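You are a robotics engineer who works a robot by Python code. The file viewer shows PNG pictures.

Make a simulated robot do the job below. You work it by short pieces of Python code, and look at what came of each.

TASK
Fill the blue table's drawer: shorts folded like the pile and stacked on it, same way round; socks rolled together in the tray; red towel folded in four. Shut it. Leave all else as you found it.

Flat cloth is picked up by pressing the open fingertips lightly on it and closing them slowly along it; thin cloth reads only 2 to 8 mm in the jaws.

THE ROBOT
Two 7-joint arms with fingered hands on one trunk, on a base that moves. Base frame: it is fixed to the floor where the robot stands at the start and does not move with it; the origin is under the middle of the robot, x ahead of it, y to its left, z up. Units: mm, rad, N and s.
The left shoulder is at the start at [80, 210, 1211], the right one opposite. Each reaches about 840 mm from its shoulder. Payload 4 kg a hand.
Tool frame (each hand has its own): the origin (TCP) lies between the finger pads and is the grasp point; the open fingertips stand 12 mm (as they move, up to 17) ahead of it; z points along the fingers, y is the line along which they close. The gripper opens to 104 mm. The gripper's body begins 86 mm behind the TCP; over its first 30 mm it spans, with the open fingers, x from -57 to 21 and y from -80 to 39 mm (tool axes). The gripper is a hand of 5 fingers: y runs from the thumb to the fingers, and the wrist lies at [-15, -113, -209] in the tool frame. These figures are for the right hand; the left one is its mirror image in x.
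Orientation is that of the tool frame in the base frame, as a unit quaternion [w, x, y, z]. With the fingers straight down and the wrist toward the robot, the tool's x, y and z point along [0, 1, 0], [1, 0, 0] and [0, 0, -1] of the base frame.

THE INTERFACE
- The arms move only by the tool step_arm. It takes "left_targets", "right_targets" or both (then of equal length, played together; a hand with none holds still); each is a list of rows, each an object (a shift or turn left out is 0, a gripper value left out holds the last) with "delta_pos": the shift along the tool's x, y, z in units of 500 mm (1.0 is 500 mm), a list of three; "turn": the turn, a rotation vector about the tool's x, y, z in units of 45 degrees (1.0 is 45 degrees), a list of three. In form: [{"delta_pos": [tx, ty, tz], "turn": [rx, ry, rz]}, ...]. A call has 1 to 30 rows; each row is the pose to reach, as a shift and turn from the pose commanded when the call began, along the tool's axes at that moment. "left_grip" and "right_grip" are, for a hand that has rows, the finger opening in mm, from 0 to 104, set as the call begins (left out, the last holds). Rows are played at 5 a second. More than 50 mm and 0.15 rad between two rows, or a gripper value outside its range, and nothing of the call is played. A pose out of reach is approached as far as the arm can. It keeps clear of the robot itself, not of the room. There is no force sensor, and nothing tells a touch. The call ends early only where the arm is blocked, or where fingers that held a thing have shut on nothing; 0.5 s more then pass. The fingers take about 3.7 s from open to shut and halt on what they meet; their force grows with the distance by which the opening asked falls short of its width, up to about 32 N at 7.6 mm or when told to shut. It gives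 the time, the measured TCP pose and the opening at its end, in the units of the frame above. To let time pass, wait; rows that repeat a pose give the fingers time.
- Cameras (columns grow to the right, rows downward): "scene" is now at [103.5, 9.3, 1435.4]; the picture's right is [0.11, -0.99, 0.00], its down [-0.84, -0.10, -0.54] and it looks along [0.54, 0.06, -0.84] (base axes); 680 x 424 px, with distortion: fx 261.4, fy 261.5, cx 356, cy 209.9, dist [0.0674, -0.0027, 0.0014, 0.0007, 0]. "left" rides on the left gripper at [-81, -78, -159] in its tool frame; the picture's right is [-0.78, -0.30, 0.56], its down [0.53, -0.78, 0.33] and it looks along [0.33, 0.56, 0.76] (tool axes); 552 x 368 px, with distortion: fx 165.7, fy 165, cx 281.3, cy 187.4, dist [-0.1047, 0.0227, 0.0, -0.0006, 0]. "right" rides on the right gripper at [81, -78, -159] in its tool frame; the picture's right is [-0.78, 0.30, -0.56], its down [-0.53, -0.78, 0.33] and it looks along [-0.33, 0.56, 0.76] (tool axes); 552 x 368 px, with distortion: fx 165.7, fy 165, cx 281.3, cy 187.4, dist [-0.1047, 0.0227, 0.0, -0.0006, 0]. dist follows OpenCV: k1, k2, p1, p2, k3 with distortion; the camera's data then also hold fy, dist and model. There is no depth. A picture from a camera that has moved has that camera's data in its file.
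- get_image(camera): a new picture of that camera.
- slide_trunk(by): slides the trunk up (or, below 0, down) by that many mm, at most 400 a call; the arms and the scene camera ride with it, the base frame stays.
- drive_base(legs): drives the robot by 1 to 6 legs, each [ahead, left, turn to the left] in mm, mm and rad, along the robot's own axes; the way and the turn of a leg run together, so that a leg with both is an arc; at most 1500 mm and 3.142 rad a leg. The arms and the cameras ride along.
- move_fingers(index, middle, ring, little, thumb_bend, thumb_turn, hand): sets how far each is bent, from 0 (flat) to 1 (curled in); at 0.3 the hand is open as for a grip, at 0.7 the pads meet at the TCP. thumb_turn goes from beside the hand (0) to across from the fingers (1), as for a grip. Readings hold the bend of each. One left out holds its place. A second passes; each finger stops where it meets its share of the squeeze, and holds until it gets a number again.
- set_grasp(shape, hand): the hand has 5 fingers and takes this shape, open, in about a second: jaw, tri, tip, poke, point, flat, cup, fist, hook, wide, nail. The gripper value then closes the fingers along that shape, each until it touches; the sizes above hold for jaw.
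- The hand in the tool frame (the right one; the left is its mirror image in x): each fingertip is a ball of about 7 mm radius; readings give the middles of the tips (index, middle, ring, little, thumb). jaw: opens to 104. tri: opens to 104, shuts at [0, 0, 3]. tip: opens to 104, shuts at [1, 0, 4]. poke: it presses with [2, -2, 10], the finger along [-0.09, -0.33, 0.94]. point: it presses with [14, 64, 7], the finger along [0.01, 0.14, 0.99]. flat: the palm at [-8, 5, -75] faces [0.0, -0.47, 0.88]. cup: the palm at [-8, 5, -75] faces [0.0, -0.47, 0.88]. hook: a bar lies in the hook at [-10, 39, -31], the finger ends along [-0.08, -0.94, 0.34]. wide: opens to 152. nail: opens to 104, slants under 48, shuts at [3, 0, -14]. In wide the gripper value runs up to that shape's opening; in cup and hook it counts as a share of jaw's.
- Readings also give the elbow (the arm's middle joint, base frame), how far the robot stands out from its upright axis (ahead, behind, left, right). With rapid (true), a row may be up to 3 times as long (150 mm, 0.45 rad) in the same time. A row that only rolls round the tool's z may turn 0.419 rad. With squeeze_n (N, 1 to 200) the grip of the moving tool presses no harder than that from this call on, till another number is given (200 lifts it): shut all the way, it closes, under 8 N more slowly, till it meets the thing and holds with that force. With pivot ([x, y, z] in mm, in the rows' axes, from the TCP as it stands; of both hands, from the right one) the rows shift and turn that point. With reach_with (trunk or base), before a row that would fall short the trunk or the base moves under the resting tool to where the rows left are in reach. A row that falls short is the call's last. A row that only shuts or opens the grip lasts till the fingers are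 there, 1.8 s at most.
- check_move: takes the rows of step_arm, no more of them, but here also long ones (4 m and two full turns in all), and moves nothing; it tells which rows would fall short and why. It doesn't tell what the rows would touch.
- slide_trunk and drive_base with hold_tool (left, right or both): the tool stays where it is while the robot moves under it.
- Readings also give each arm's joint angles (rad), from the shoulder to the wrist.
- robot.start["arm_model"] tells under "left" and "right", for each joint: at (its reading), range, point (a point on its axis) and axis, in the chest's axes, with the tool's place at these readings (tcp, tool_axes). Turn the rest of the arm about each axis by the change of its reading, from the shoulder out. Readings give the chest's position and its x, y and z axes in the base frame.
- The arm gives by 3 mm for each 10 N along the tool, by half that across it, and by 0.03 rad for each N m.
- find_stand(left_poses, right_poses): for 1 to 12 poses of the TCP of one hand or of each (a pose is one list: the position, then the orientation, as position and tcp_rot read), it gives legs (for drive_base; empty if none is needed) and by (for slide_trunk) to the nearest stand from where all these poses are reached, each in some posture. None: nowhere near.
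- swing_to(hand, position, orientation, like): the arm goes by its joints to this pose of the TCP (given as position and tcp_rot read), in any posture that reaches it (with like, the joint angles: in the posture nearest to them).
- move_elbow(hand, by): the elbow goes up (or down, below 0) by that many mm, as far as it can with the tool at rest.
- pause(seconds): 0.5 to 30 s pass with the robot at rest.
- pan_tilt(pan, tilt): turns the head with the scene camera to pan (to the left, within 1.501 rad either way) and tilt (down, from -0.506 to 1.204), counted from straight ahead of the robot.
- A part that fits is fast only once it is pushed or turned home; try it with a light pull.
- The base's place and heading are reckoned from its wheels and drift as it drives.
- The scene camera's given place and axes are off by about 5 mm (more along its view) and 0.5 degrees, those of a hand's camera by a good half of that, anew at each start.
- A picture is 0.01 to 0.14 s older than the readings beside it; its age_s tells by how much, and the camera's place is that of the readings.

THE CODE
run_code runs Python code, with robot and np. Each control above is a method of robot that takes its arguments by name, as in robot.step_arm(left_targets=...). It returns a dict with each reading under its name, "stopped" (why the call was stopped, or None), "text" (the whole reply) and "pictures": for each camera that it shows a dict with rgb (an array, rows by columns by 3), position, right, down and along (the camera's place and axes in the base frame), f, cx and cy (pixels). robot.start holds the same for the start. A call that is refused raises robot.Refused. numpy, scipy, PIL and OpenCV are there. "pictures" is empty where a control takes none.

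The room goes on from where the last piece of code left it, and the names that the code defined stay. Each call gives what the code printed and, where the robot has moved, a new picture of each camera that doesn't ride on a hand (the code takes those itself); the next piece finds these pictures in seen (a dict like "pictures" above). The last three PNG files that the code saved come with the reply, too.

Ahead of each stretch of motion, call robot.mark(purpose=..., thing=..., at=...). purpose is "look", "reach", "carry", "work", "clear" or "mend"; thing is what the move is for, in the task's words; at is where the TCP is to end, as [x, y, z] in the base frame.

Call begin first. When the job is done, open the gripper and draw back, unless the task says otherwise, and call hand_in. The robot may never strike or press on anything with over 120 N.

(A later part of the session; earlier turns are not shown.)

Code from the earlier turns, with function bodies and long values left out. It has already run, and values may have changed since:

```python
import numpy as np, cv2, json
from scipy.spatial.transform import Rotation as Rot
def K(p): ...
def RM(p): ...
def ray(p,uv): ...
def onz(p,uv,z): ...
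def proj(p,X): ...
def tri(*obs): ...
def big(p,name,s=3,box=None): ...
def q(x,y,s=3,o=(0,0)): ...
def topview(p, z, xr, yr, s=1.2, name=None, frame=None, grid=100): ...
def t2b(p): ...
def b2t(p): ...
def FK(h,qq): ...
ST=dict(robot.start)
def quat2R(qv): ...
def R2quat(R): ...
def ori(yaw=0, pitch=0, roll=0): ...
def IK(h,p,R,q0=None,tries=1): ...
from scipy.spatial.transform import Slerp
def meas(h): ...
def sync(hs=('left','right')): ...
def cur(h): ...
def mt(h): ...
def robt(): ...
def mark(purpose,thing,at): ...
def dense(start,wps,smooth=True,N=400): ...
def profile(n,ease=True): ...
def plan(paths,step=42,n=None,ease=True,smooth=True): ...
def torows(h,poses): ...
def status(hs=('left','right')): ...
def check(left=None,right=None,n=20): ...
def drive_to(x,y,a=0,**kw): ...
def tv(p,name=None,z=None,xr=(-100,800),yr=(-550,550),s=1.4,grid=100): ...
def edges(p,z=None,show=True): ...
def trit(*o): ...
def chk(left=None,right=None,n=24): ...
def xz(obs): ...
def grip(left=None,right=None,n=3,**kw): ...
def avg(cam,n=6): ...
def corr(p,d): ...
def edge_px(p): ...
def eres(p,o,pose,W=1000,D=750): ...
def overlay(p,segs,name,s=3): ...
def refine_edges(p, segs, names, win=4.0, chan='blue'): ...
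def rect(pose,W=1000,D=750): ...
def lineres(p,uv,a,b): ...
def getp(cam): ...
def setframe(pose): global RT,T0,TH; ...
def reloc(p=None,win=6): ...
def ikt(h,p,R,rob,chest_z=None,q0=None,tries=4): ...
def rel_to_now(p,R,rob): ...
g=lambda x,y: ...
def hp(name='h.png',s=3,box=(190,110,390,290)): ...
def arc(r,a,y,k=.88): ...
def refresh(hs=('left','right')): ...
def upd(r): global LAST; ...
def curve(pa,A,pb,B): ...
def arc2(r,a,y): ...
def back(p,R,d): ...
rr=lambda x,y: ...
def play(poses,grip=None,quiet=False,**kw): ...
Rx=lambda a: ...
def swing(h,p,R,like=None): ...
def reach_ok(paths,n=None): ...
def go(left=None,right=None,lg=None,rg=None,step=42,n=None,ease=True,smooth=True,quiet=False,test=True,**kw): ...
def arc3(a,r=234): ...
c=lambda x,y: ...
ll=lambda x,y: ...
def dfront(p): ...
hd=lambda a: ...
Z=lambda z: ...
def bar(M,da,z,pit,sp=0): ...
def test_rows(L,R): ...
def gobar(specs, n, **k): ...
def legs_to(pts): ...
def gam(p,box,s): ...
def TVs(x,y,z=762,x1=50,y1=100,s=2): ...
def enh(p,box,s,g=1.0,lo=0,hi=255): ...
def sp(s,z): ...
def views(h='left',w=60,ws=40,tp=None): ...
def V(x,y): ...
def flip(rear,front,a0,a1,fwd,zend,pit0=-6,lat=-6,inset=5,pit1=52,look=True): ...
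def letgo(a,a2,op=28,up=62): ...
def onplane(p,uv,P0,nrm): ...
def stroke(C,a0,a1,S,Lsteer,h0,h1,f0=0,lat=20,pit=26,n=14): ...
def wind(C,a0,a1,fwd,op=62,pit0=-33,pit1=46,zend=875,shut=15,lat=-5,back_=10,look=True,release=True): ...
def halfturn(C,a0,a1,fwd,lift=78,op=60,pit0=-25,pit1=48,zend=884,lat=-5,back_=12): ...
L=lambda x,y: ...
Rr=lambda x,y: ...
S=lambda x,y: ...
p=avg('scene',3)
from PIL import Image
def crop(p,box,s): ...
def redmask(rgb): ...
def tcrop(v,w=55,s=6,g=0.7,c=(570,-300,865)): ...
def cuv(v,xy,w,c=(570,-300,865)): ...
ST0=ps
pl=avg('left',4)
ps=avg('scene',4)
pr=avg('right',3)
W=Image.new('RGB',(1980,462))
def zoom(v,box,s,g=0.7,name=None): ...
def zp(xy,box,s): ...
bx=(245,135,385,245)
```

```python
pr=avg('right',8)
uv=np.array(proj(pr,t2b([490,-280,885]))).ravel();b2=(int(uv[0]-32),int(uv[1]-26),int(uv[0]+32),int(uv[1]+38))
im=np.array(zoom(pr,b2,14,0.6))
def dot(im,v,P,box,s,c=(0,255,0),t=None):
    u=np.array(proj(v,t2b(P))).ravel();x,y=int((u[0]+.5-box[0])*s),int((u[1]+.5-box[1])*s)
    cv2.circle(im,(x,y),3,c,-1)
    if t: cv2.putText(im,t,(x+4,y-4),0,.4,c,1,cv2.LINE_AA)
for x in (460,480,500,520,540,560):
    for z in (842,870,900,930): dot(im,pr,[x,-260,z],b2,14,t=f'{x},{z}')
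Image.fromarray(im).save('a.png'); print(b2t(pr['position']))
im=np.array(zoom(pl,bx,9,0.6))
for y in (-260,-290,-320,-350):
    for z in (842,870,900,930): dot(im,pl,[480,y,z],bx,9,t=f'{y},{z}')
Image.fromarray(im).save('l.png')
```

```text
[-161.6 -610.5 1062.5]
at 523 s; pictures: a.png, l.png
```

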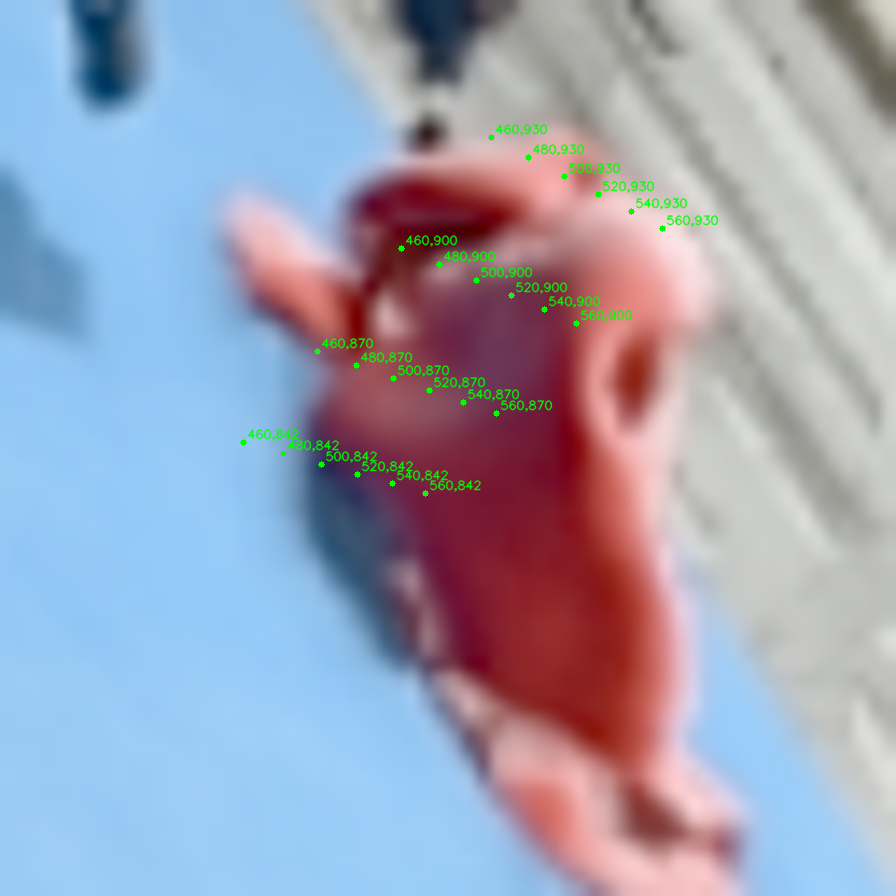

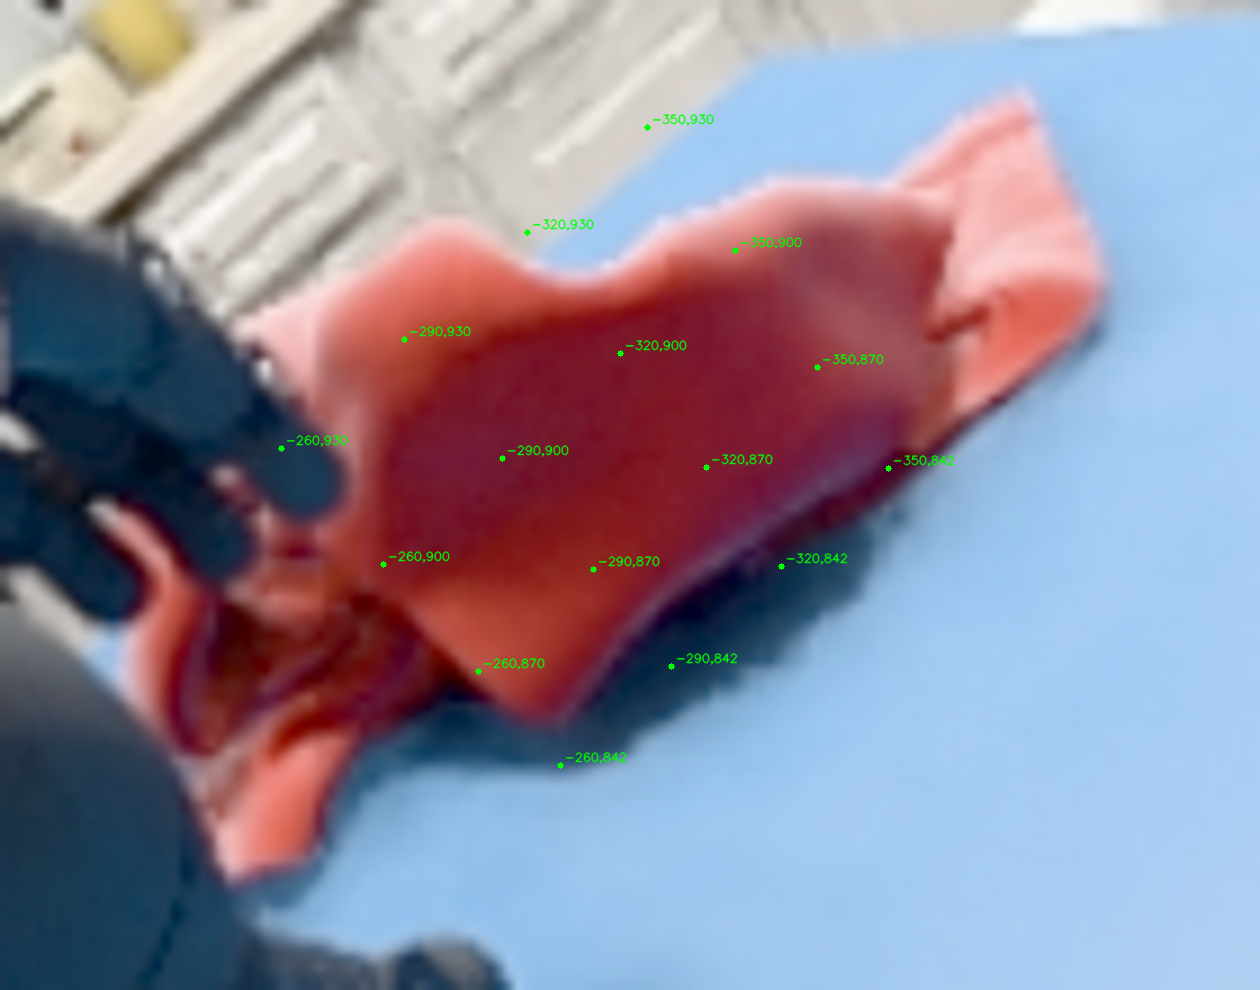

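```python
R=ori(-18,38)
G=np.array([512,-283,890.])
mark('reach','red towel',G)
go(left=[(back(G,R,45)+[-8,2,4],R),(G,R)],lg=62,step=32)
grip(left=0,n=10)
pl=avg('left',3); zoom(pl,(215,130,395,280),6,0.6,'l.png')
```

```text
left at [ 512.3 -284.3  891.3] err [ 0.3 -1.3  1.3] ang 0.2 open 61.5 elbow [  31.  -98. 1053.] q [ 31.  61. -58.  24. -18.   1.  68.]
left at [ 511.8 -283.8  892.9] err [-0.2 -0.8  2.9] ang 0.2 open 0.0 elbow [  31.  -97. 1053.] q [ 32.  61. -58.  25. -18.   0.  68.]
at 529 s; pictures: scene, l.png
```

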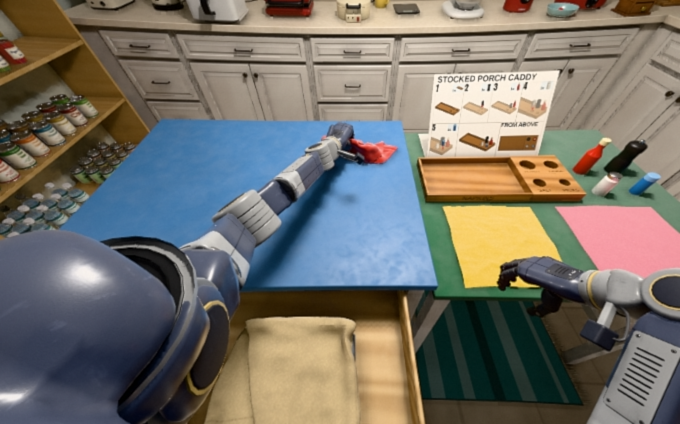

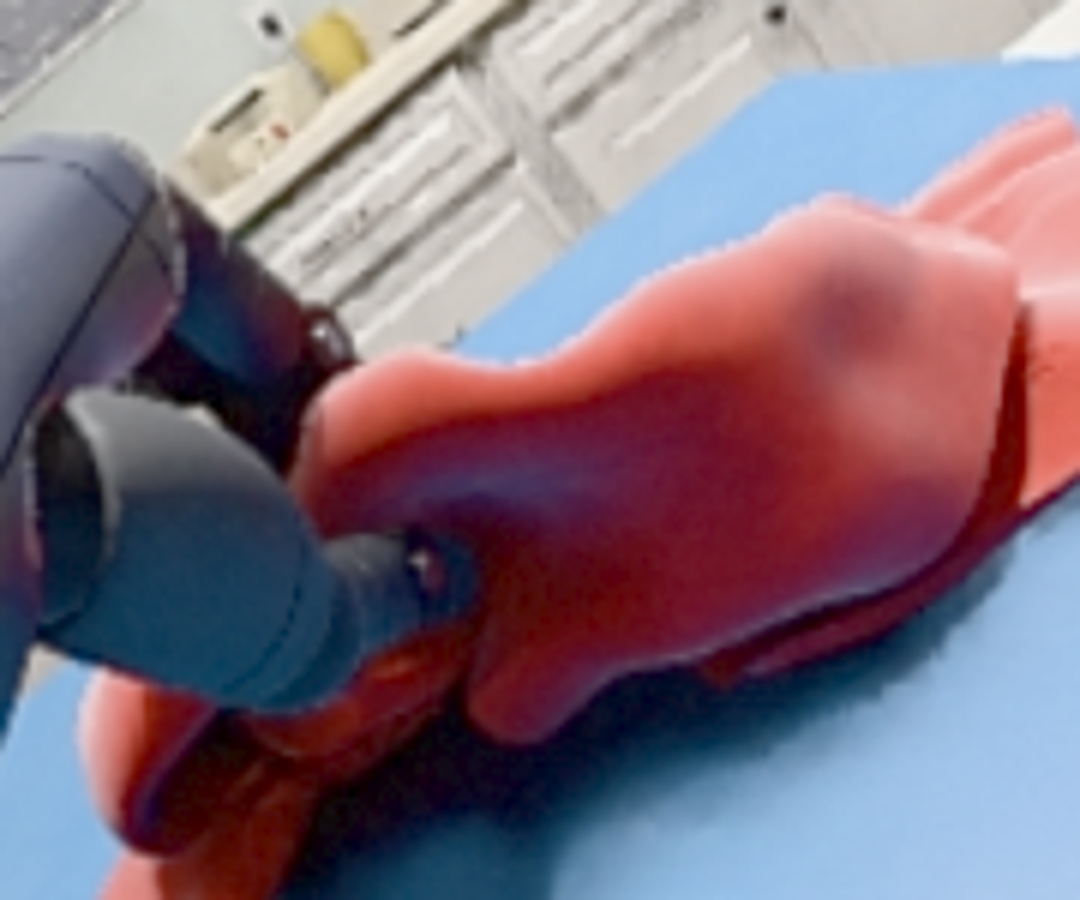

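```python
mark('carry','red towel',[260,-190,1190])
go(left=[([470,-272,970],ori(-18,38)),([360,-230,1100],ori(-22,42)),([260,-190,1190],ori(-28,48))],step=40)
ps=avg('scene',3); big(ps,'a.png',2)
pr=avg('right',3); big(pr,'r.png',2)
```

```text
left at [ 258.8 -189.6 1191.2] err [-1.2  0.4  1.2] ang 0.2 open 0.0 elbow [-142.  157. 1256.] q [ 98.  99. -87. 114.  24. -17.  76.]
at 534 s; pictures: scene, a.png, r.png
```

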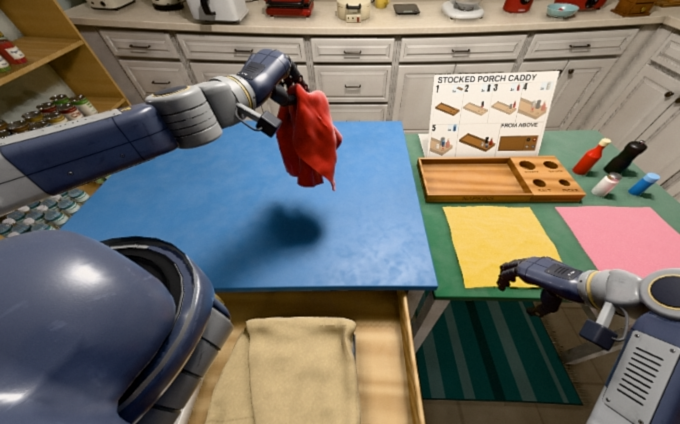

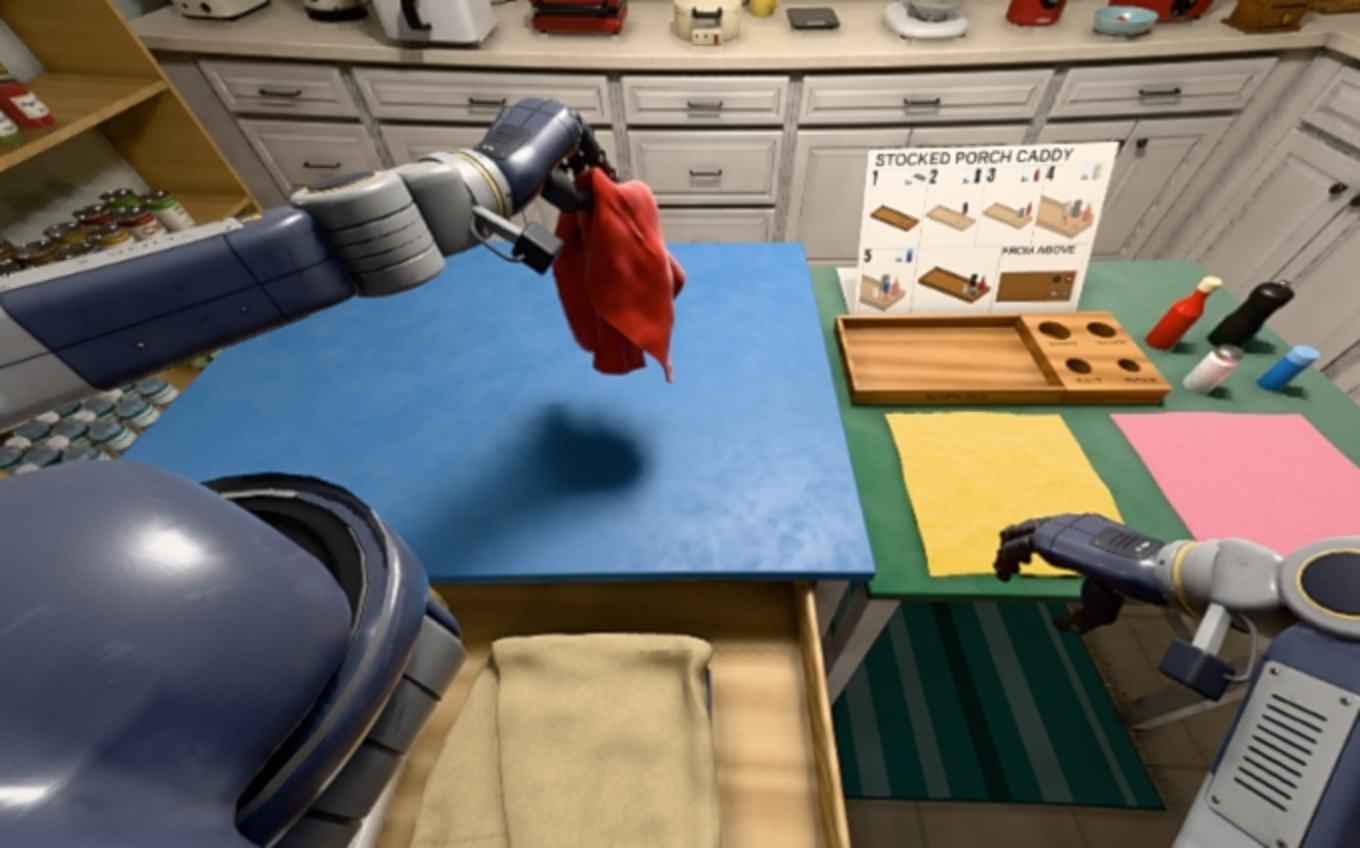

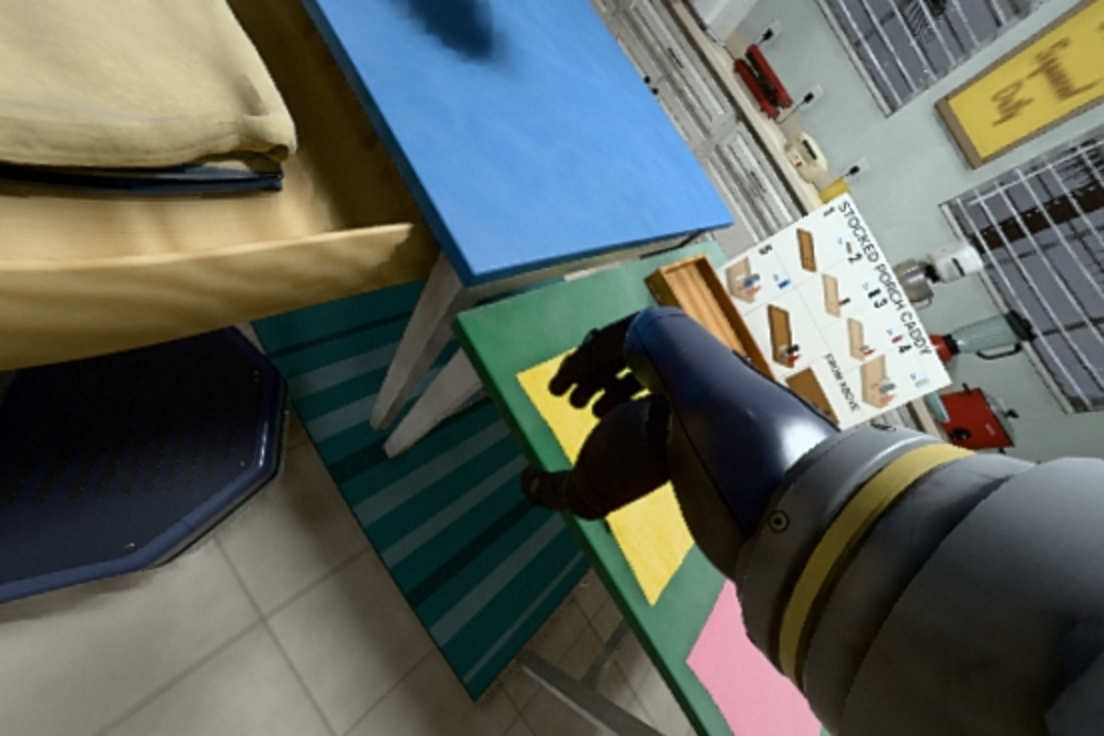

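```python
print('shelf feet',b2t(onz(p,(170,174),0)).round(),b2t(onz(p,(220,70),0)).round())
print('stands out',ST['stands out'])
pl=avg('left',3); big(pl,'l.png',2)
zoom(ps,(255,70,365,200),8,0.6,'a.png')
```

```text
shelf feet [ 465. 1337.    0.] [1574. 1351.    0.]
stands out [560.0, 270.0, 560.0, 310.0]
at 536 s; pictures: l.png, a.png
```

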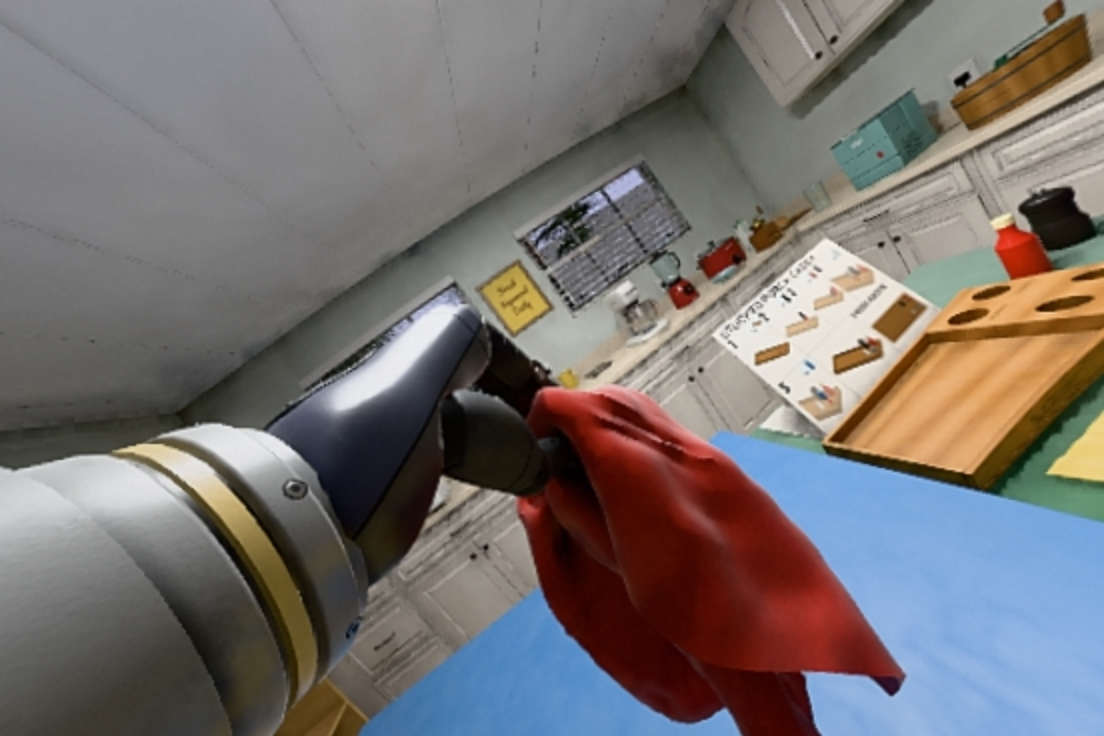

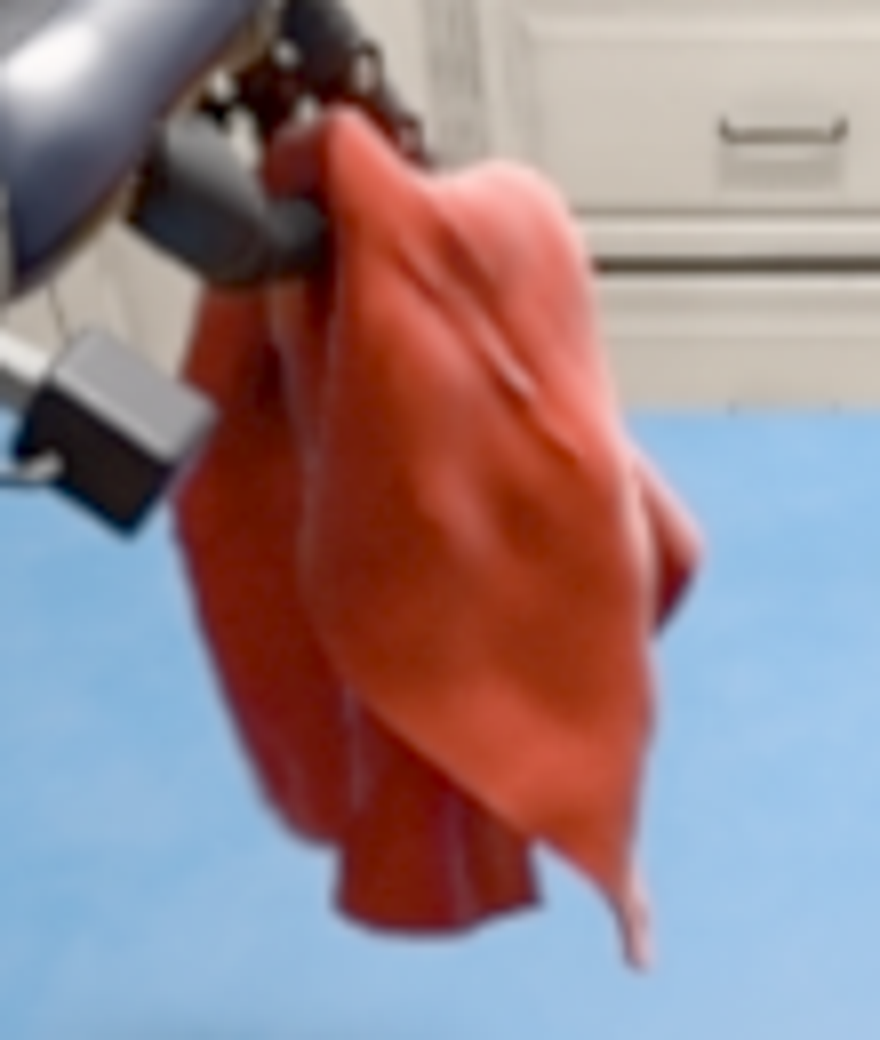

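```python
mark('carry','red towel',[325,205,1190])
drive_to(-414,-195,0,hold_tool='left')
status()
r=upd(robot.drive_base(legs=legs_to([(-414,190,0),(-356,208,0)]))); sync(); print(r['stopped'],np.round(robt(),3))
upd(robot.pan_tilt(pan=0.0,tilt=0.85))
ps=reloc(win=10); sync(); status()
ps=avg('scene',3); big(ps,'a.png',2)
```

```text
stopped None robot [-419.647, -195.581, 0.023]
left at [ 256.7 -173.8 1191.1] err [0. 0. 0.] ang 0.0 open 0.0 elbow [-107.  197. 1239.] q [ 32.  96. -88.  88.  20. -29.  77.]
right at [  55.6 -343.3  899.6] err [0. 0. 0.] ang 0.0 open 45.0 elbow [-230. -430.  929.] q [  14.   25.   -6.   98.   38. -103.  -52.]
None [-351.   216.6   -0. ]
reloc [-4.0897, 10.7092, 0.0126] {'front': 61, 'right': 74, 'back': 53, 'left': 51} res 0.13
robot [-344.392, 210.153, -0.024]
left at [ 329.   205.8 1191.3] err [0. 0. 0.] ang 0.0 open 0.0 elbow [ -19.  592. 1239.] q [ 32.  96. -88.  88.  20. -29.  77.]
right at [121.2  44.3 899.7] err [0. 0. 0.] ang 0.0 open 45.0 elbow [-167.  -31.  929.] q [  14.   25.   -6.   98.   38. -103.  -52.]
at 546 s; pictures: scene, a.png
```

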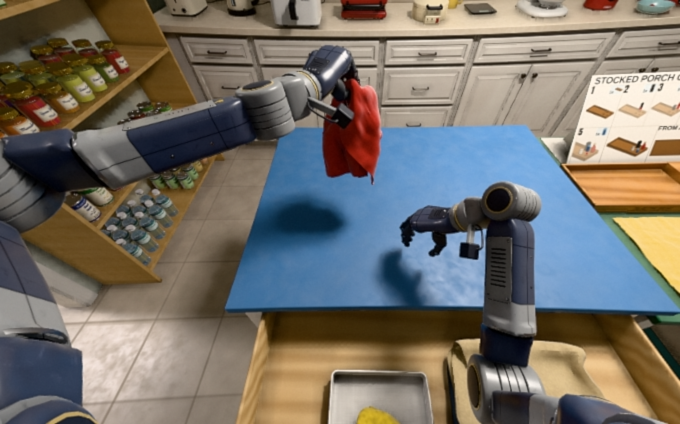

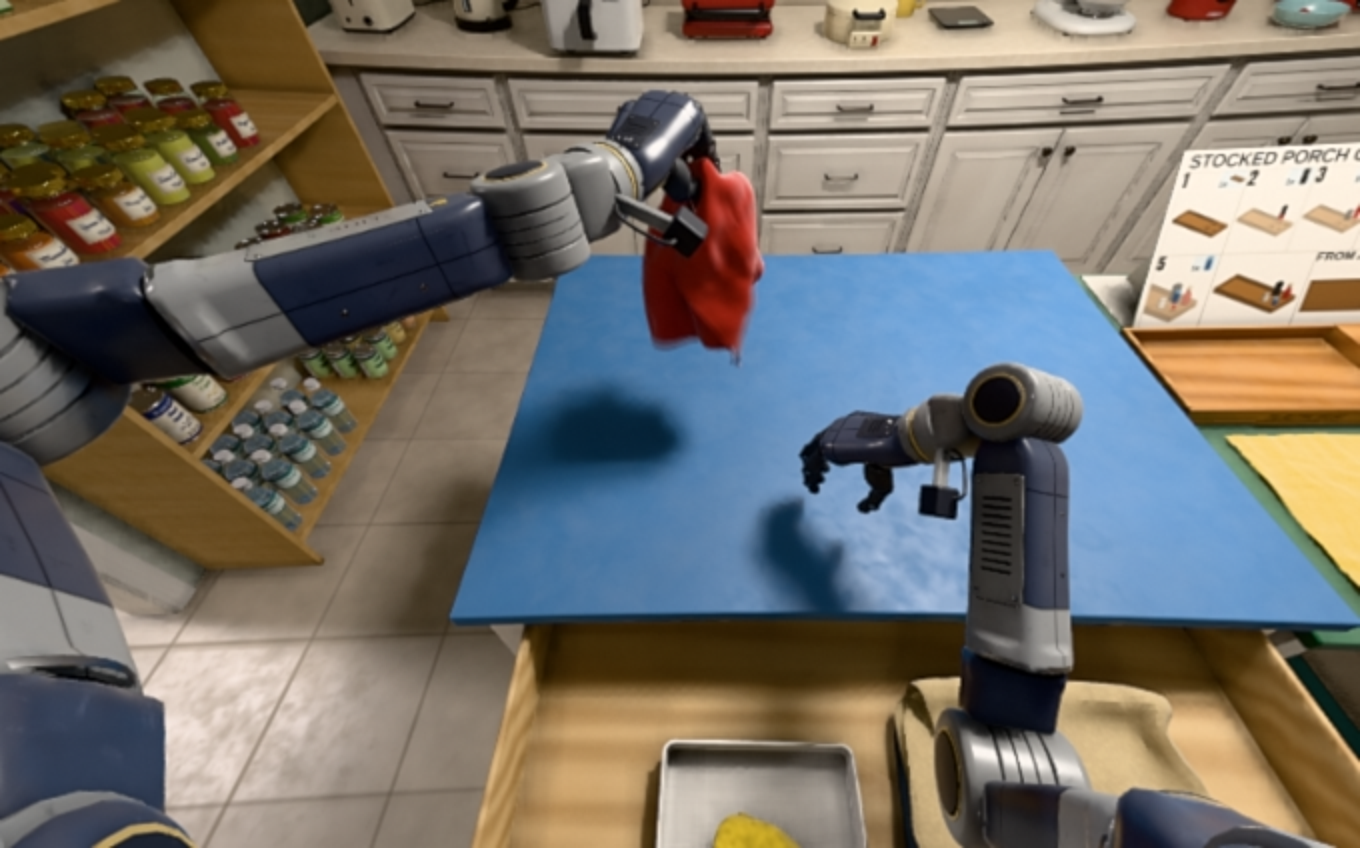

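```python
pl=avg('left',3); pr=avg('right',3); ps=avg('scene',3)
big(pl,'l.png',2); big(pr,'r.png',2); bs=(305,70,405,200); zoom(ps,bs,8,0.6,'a.png')
print(cur('left'))
```

```text
(array([ 329. ,  205.8, 1191.3]), array([[ 0.5,  0.6,  0.7],
       [ 0.9, -0.3, -0.4],
       [-0. ,  0.7, -0.7]]))
at 549 s; pictures: l.png, r.png, a.png
```

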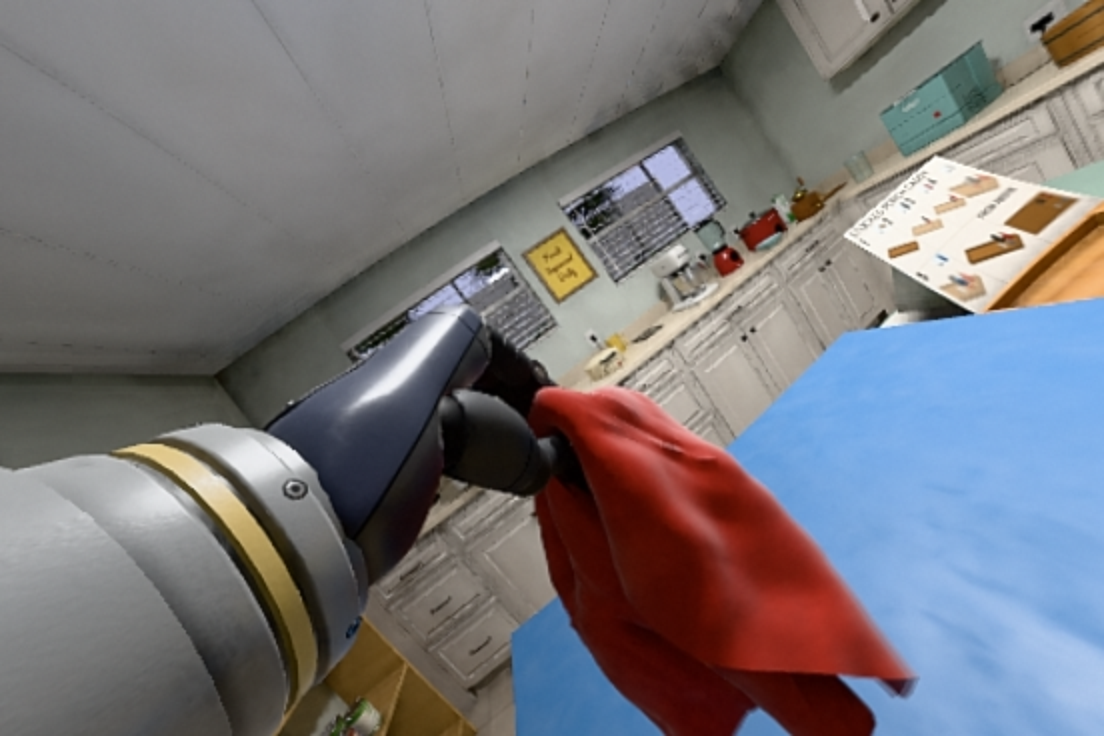

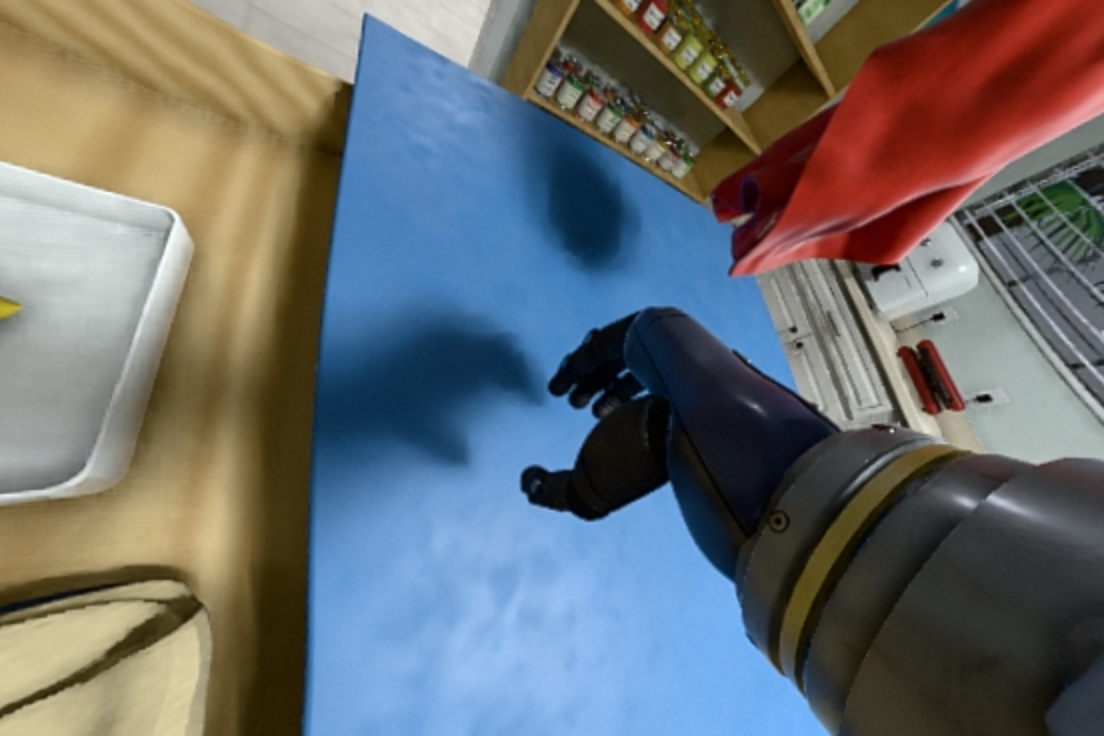

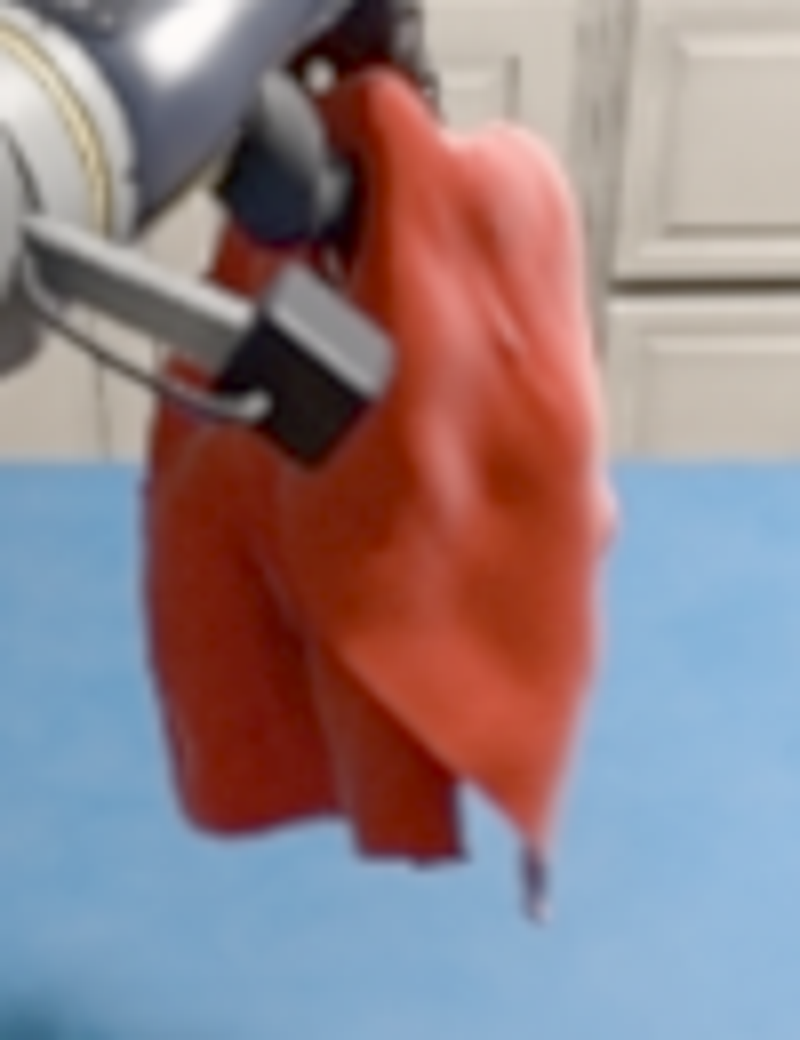

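```python
pl=avg('left',3); pr=avg('right',3); ps=avg('scene',3)
bl=(350,270,470,368); br=(340,20,480,150)
zoom(pl,bl,8,0.6,'l.png'); zoom(pr,br,7,0.6,'r.png'); zoom(ps,bs,8,0.6,'a.png')
```

```text
at 550 s; pictures: l.png, r.png, a.png
```

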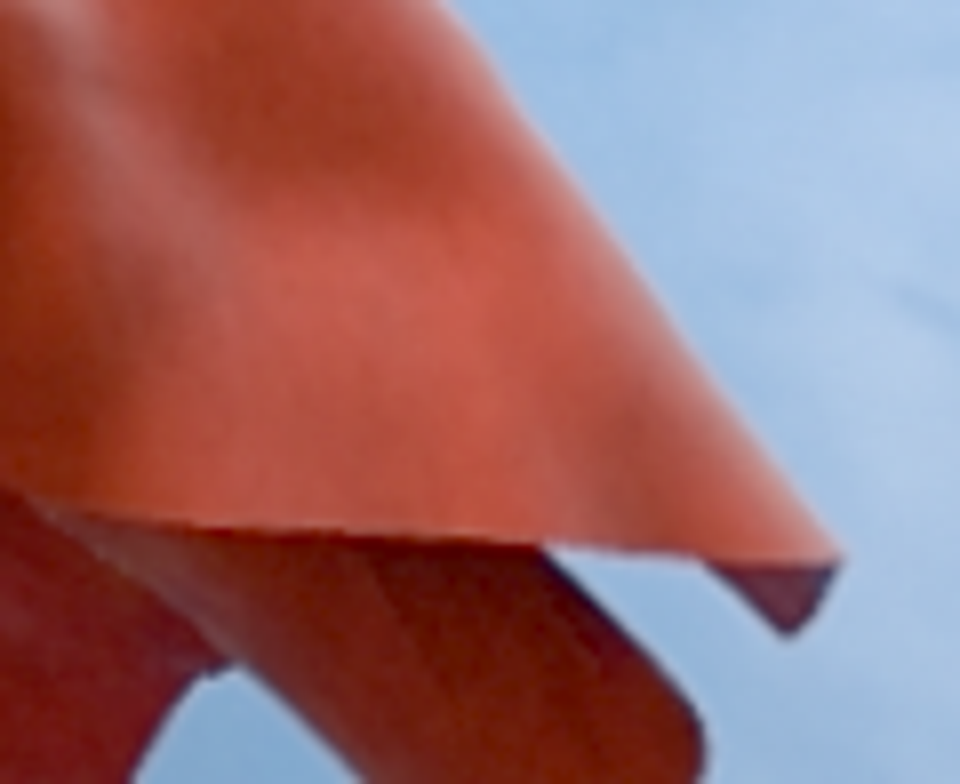

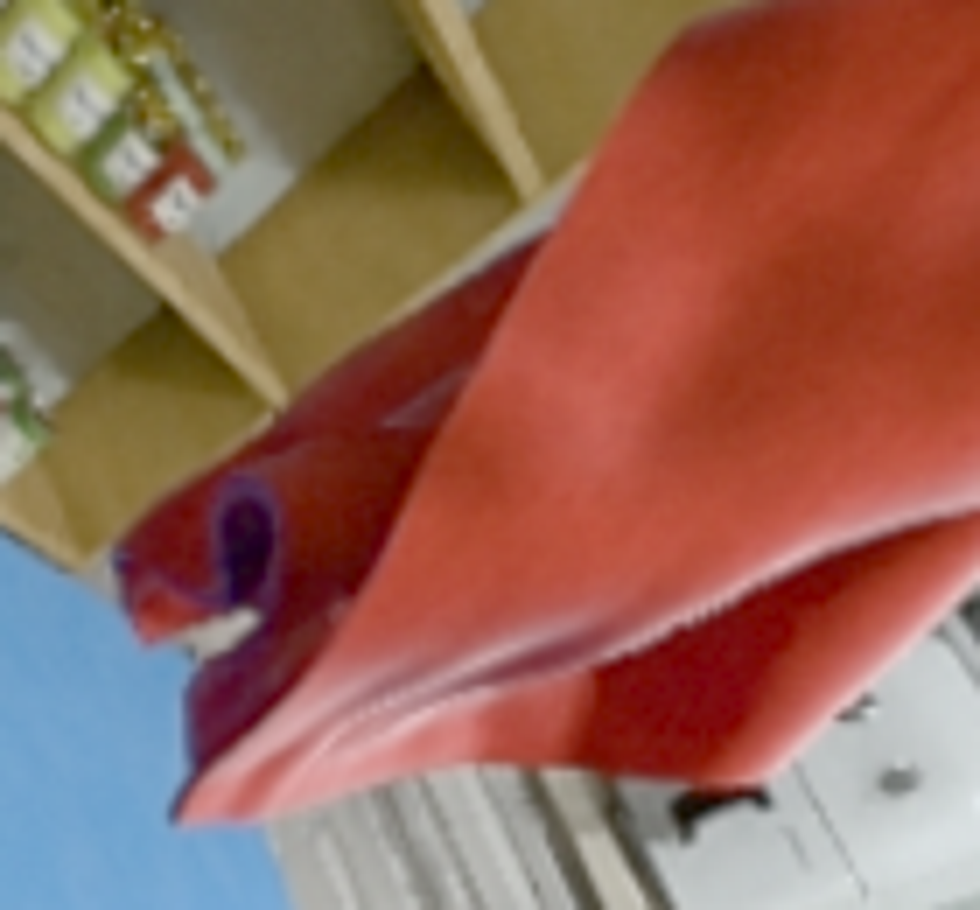

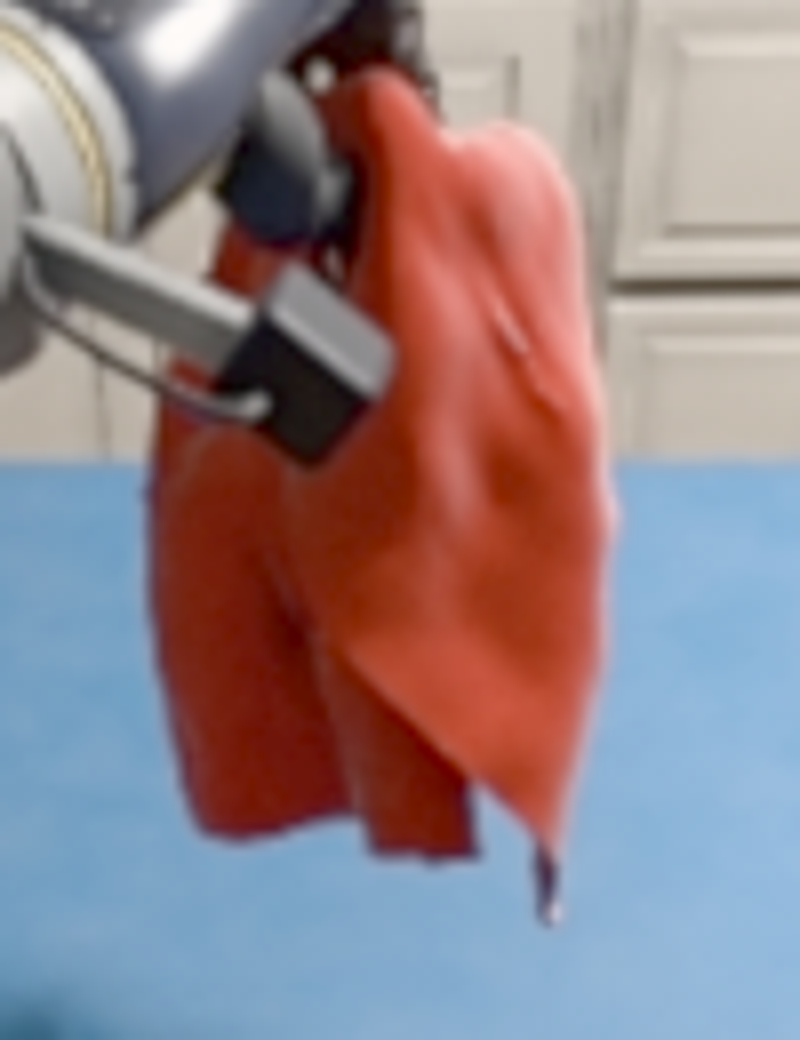

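```python
Lz=lambda xy:(pl,zp(xy,bl,8)); Rz=lambda xy:(pr,zp(xy,br,7)); Sz=lambda xy:(ps,zp(xy,bs,8))
print('tip a',trit(Lz((790,638)),Sz((550,925))))
print('tip a',trit(Lz((843,560)),Sz((550,925))))
print('tip a',trit(Rz((172,824)),Sz((550,925))))
print('tip a',trit(Rz((172,824)),Lz((790,638))))
print('tip a',trit(Rz((172,824)),Lz((843,560))))
print('tip b',trit(Lz((843,560)),Sz((555,845))))
print('far bump',trit(Rz((770,780)),Sz((615,525))))
print('front edge',trit(Rz((680,35)),Sz((285,560))))
print('front edge',trit(Rz((470,380)),Sz((420,725))))
print('bottom2',trit(Rz((145,643)),Sz((478,855))))
print('bottom3',trit(Rz((115,555)),Sz((215,835))))
```

```text
tip a (array([268.5, 153.9, 968.6]), [0.5, 0.5])
tip a (array([261. , 149.5, 979.6]), [5.5, 5.5])
tip a (array([271.5, 153.2, 965.9]), [0.2, 0.2])
tip a (array([270. , 153.2, 965.9]), [0.6, 0.6])
tip a (array([264.2, 145.3, 971.3]), [4.4, 4.4])
tip b (array([ 241. ,  157.1, 1027.8]), [0.6, 0.6])
far bump (array([ 357.4,  131.4, 1062.1]), [2.0, 2.0])
front edge (array([ 270.9,  236.6, 1104. ]), [3.1, 3.1])
front edge (array([ 261.1,  197.5, 1055.9]), [1.2, 1.2])
bottom2 (array([264.1, 184.1, 988.8]), [12.7, 12.7])
bottom3 (array([320.6, 267. , 961.9]), [0.7, 0.7])
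at 550 s; pictures: none, as the robot has not moved
```

```python
def hsk(h,psi,el,tw=0):
    ps_,e=np.radians([psi,el]); z=np.array([np.cos(e)*np.cos(ps_),np.cos(e)*np.sin(ps_),np.sin(e)])
    y=np.array([np.sin(ps_),-np.cos(ps_),0.])*(1 if h=='right' else -1)
    R=np.c_[np.cross(y,z),y,z]
    return R@Rot.from_euler('z',tw,degrees=True).as_matrix()
rob=robt()
for psi in (0,15,30):
    for el in (0,15):
        print(psi,el,*ikt('right',[276,151,996],hsk('right',psi,el),rob,q0=np.array(ST['right_joint angles'])))
print([ (np.degrees(j['range']).round().tolist()) for j in robot.start['arm_model']['right']['joints']] if 'joints' in robot.start['arm_model']['right'] else robot.start['arm_model']['right'].keys())
G=np.array([276,151,996.]);R=hsk('right',15,5)
Rm=Slerp([0,1],Rot.from_matrix([cur('right')[1],R]))(0.5).as_matrix()
print(np.degrees(Rot.from_matrix(cur('right')[1].T@R).magnitude()),Rm.round(2))
print(reach_ok({'right':[([150,70,965],Rm),(back(G,R,75),R),(G,R)]}))
```

```text
0 0 [-52.  31.  21.  64.  80.  69.  -4.] 0.0 [-189.  111.  944.]
0 15 [-43.  31.   8.  52.  72.  75.  20.] 0.0 [-168.   92.  944.]
15 0 [-43.  20.  11.  78.  92.  53. -10.] 0.0 [-209.   57.  922.]
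15 15 [-37.  21.   4.  66.  72.  57.  21.] 0.0 [-200.   51.  923.]
30 0 [-26.  13.  -2.  86. 104.  34. -17.] 0.0 [-226.   17.  913.]
30 15 [-22.  14.  -7.  75.  70.  37.  28.] 0.0 [-220.   14.  914.]
dict_keys(['at', 'range', 'point', 'axis', 'slides', 'tcp', 'tool_axes'])
149.09870268917356 [[-0.3  0.8  0.5]
 [ 0.7 -0.1  0.7]
 [ 0.6  0.5 -0.6]]
True
at 550 s; pictures: scene
```

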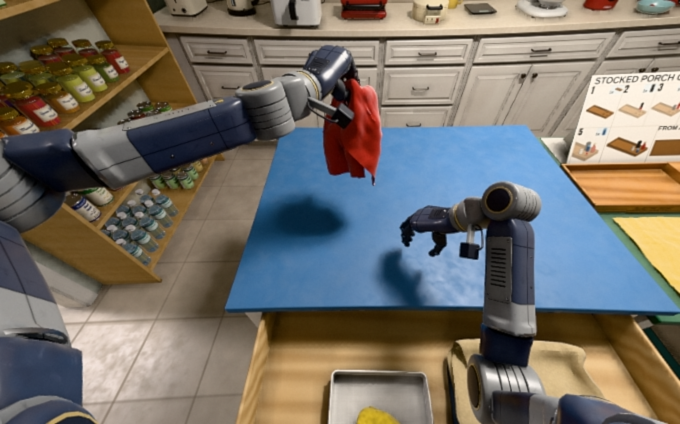

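```python
R=hsk('right',15,10)
Rm=Slerp([0,1],Rot.from_matrix([cur('right')[1],R]))(0.55).as_matrix()
mark('reach','red towel corner',G)
go(right=[([150,85,955],Rm),(back(G,R,72),R)],rg=44)
pl=avg('left',3); pr=avg('right',3); ps=avg('scene',3)
big(pr,'r.png',2); bs=(320,130,420,230); zoom(ps,bs,8,0.6,'a.png'); big(pl,'l.png',2)
```

```text
right at [207.8 133.8 983.7] err [0.2 1.1 0.2] ang 0.3 open 43.5 elbow [-288.  256. 1054.] q [  89.  -57.  -63.   84.  144.  -36. -103.]
at 555 s; pictures: scene, r.png, a.png, l.png
```

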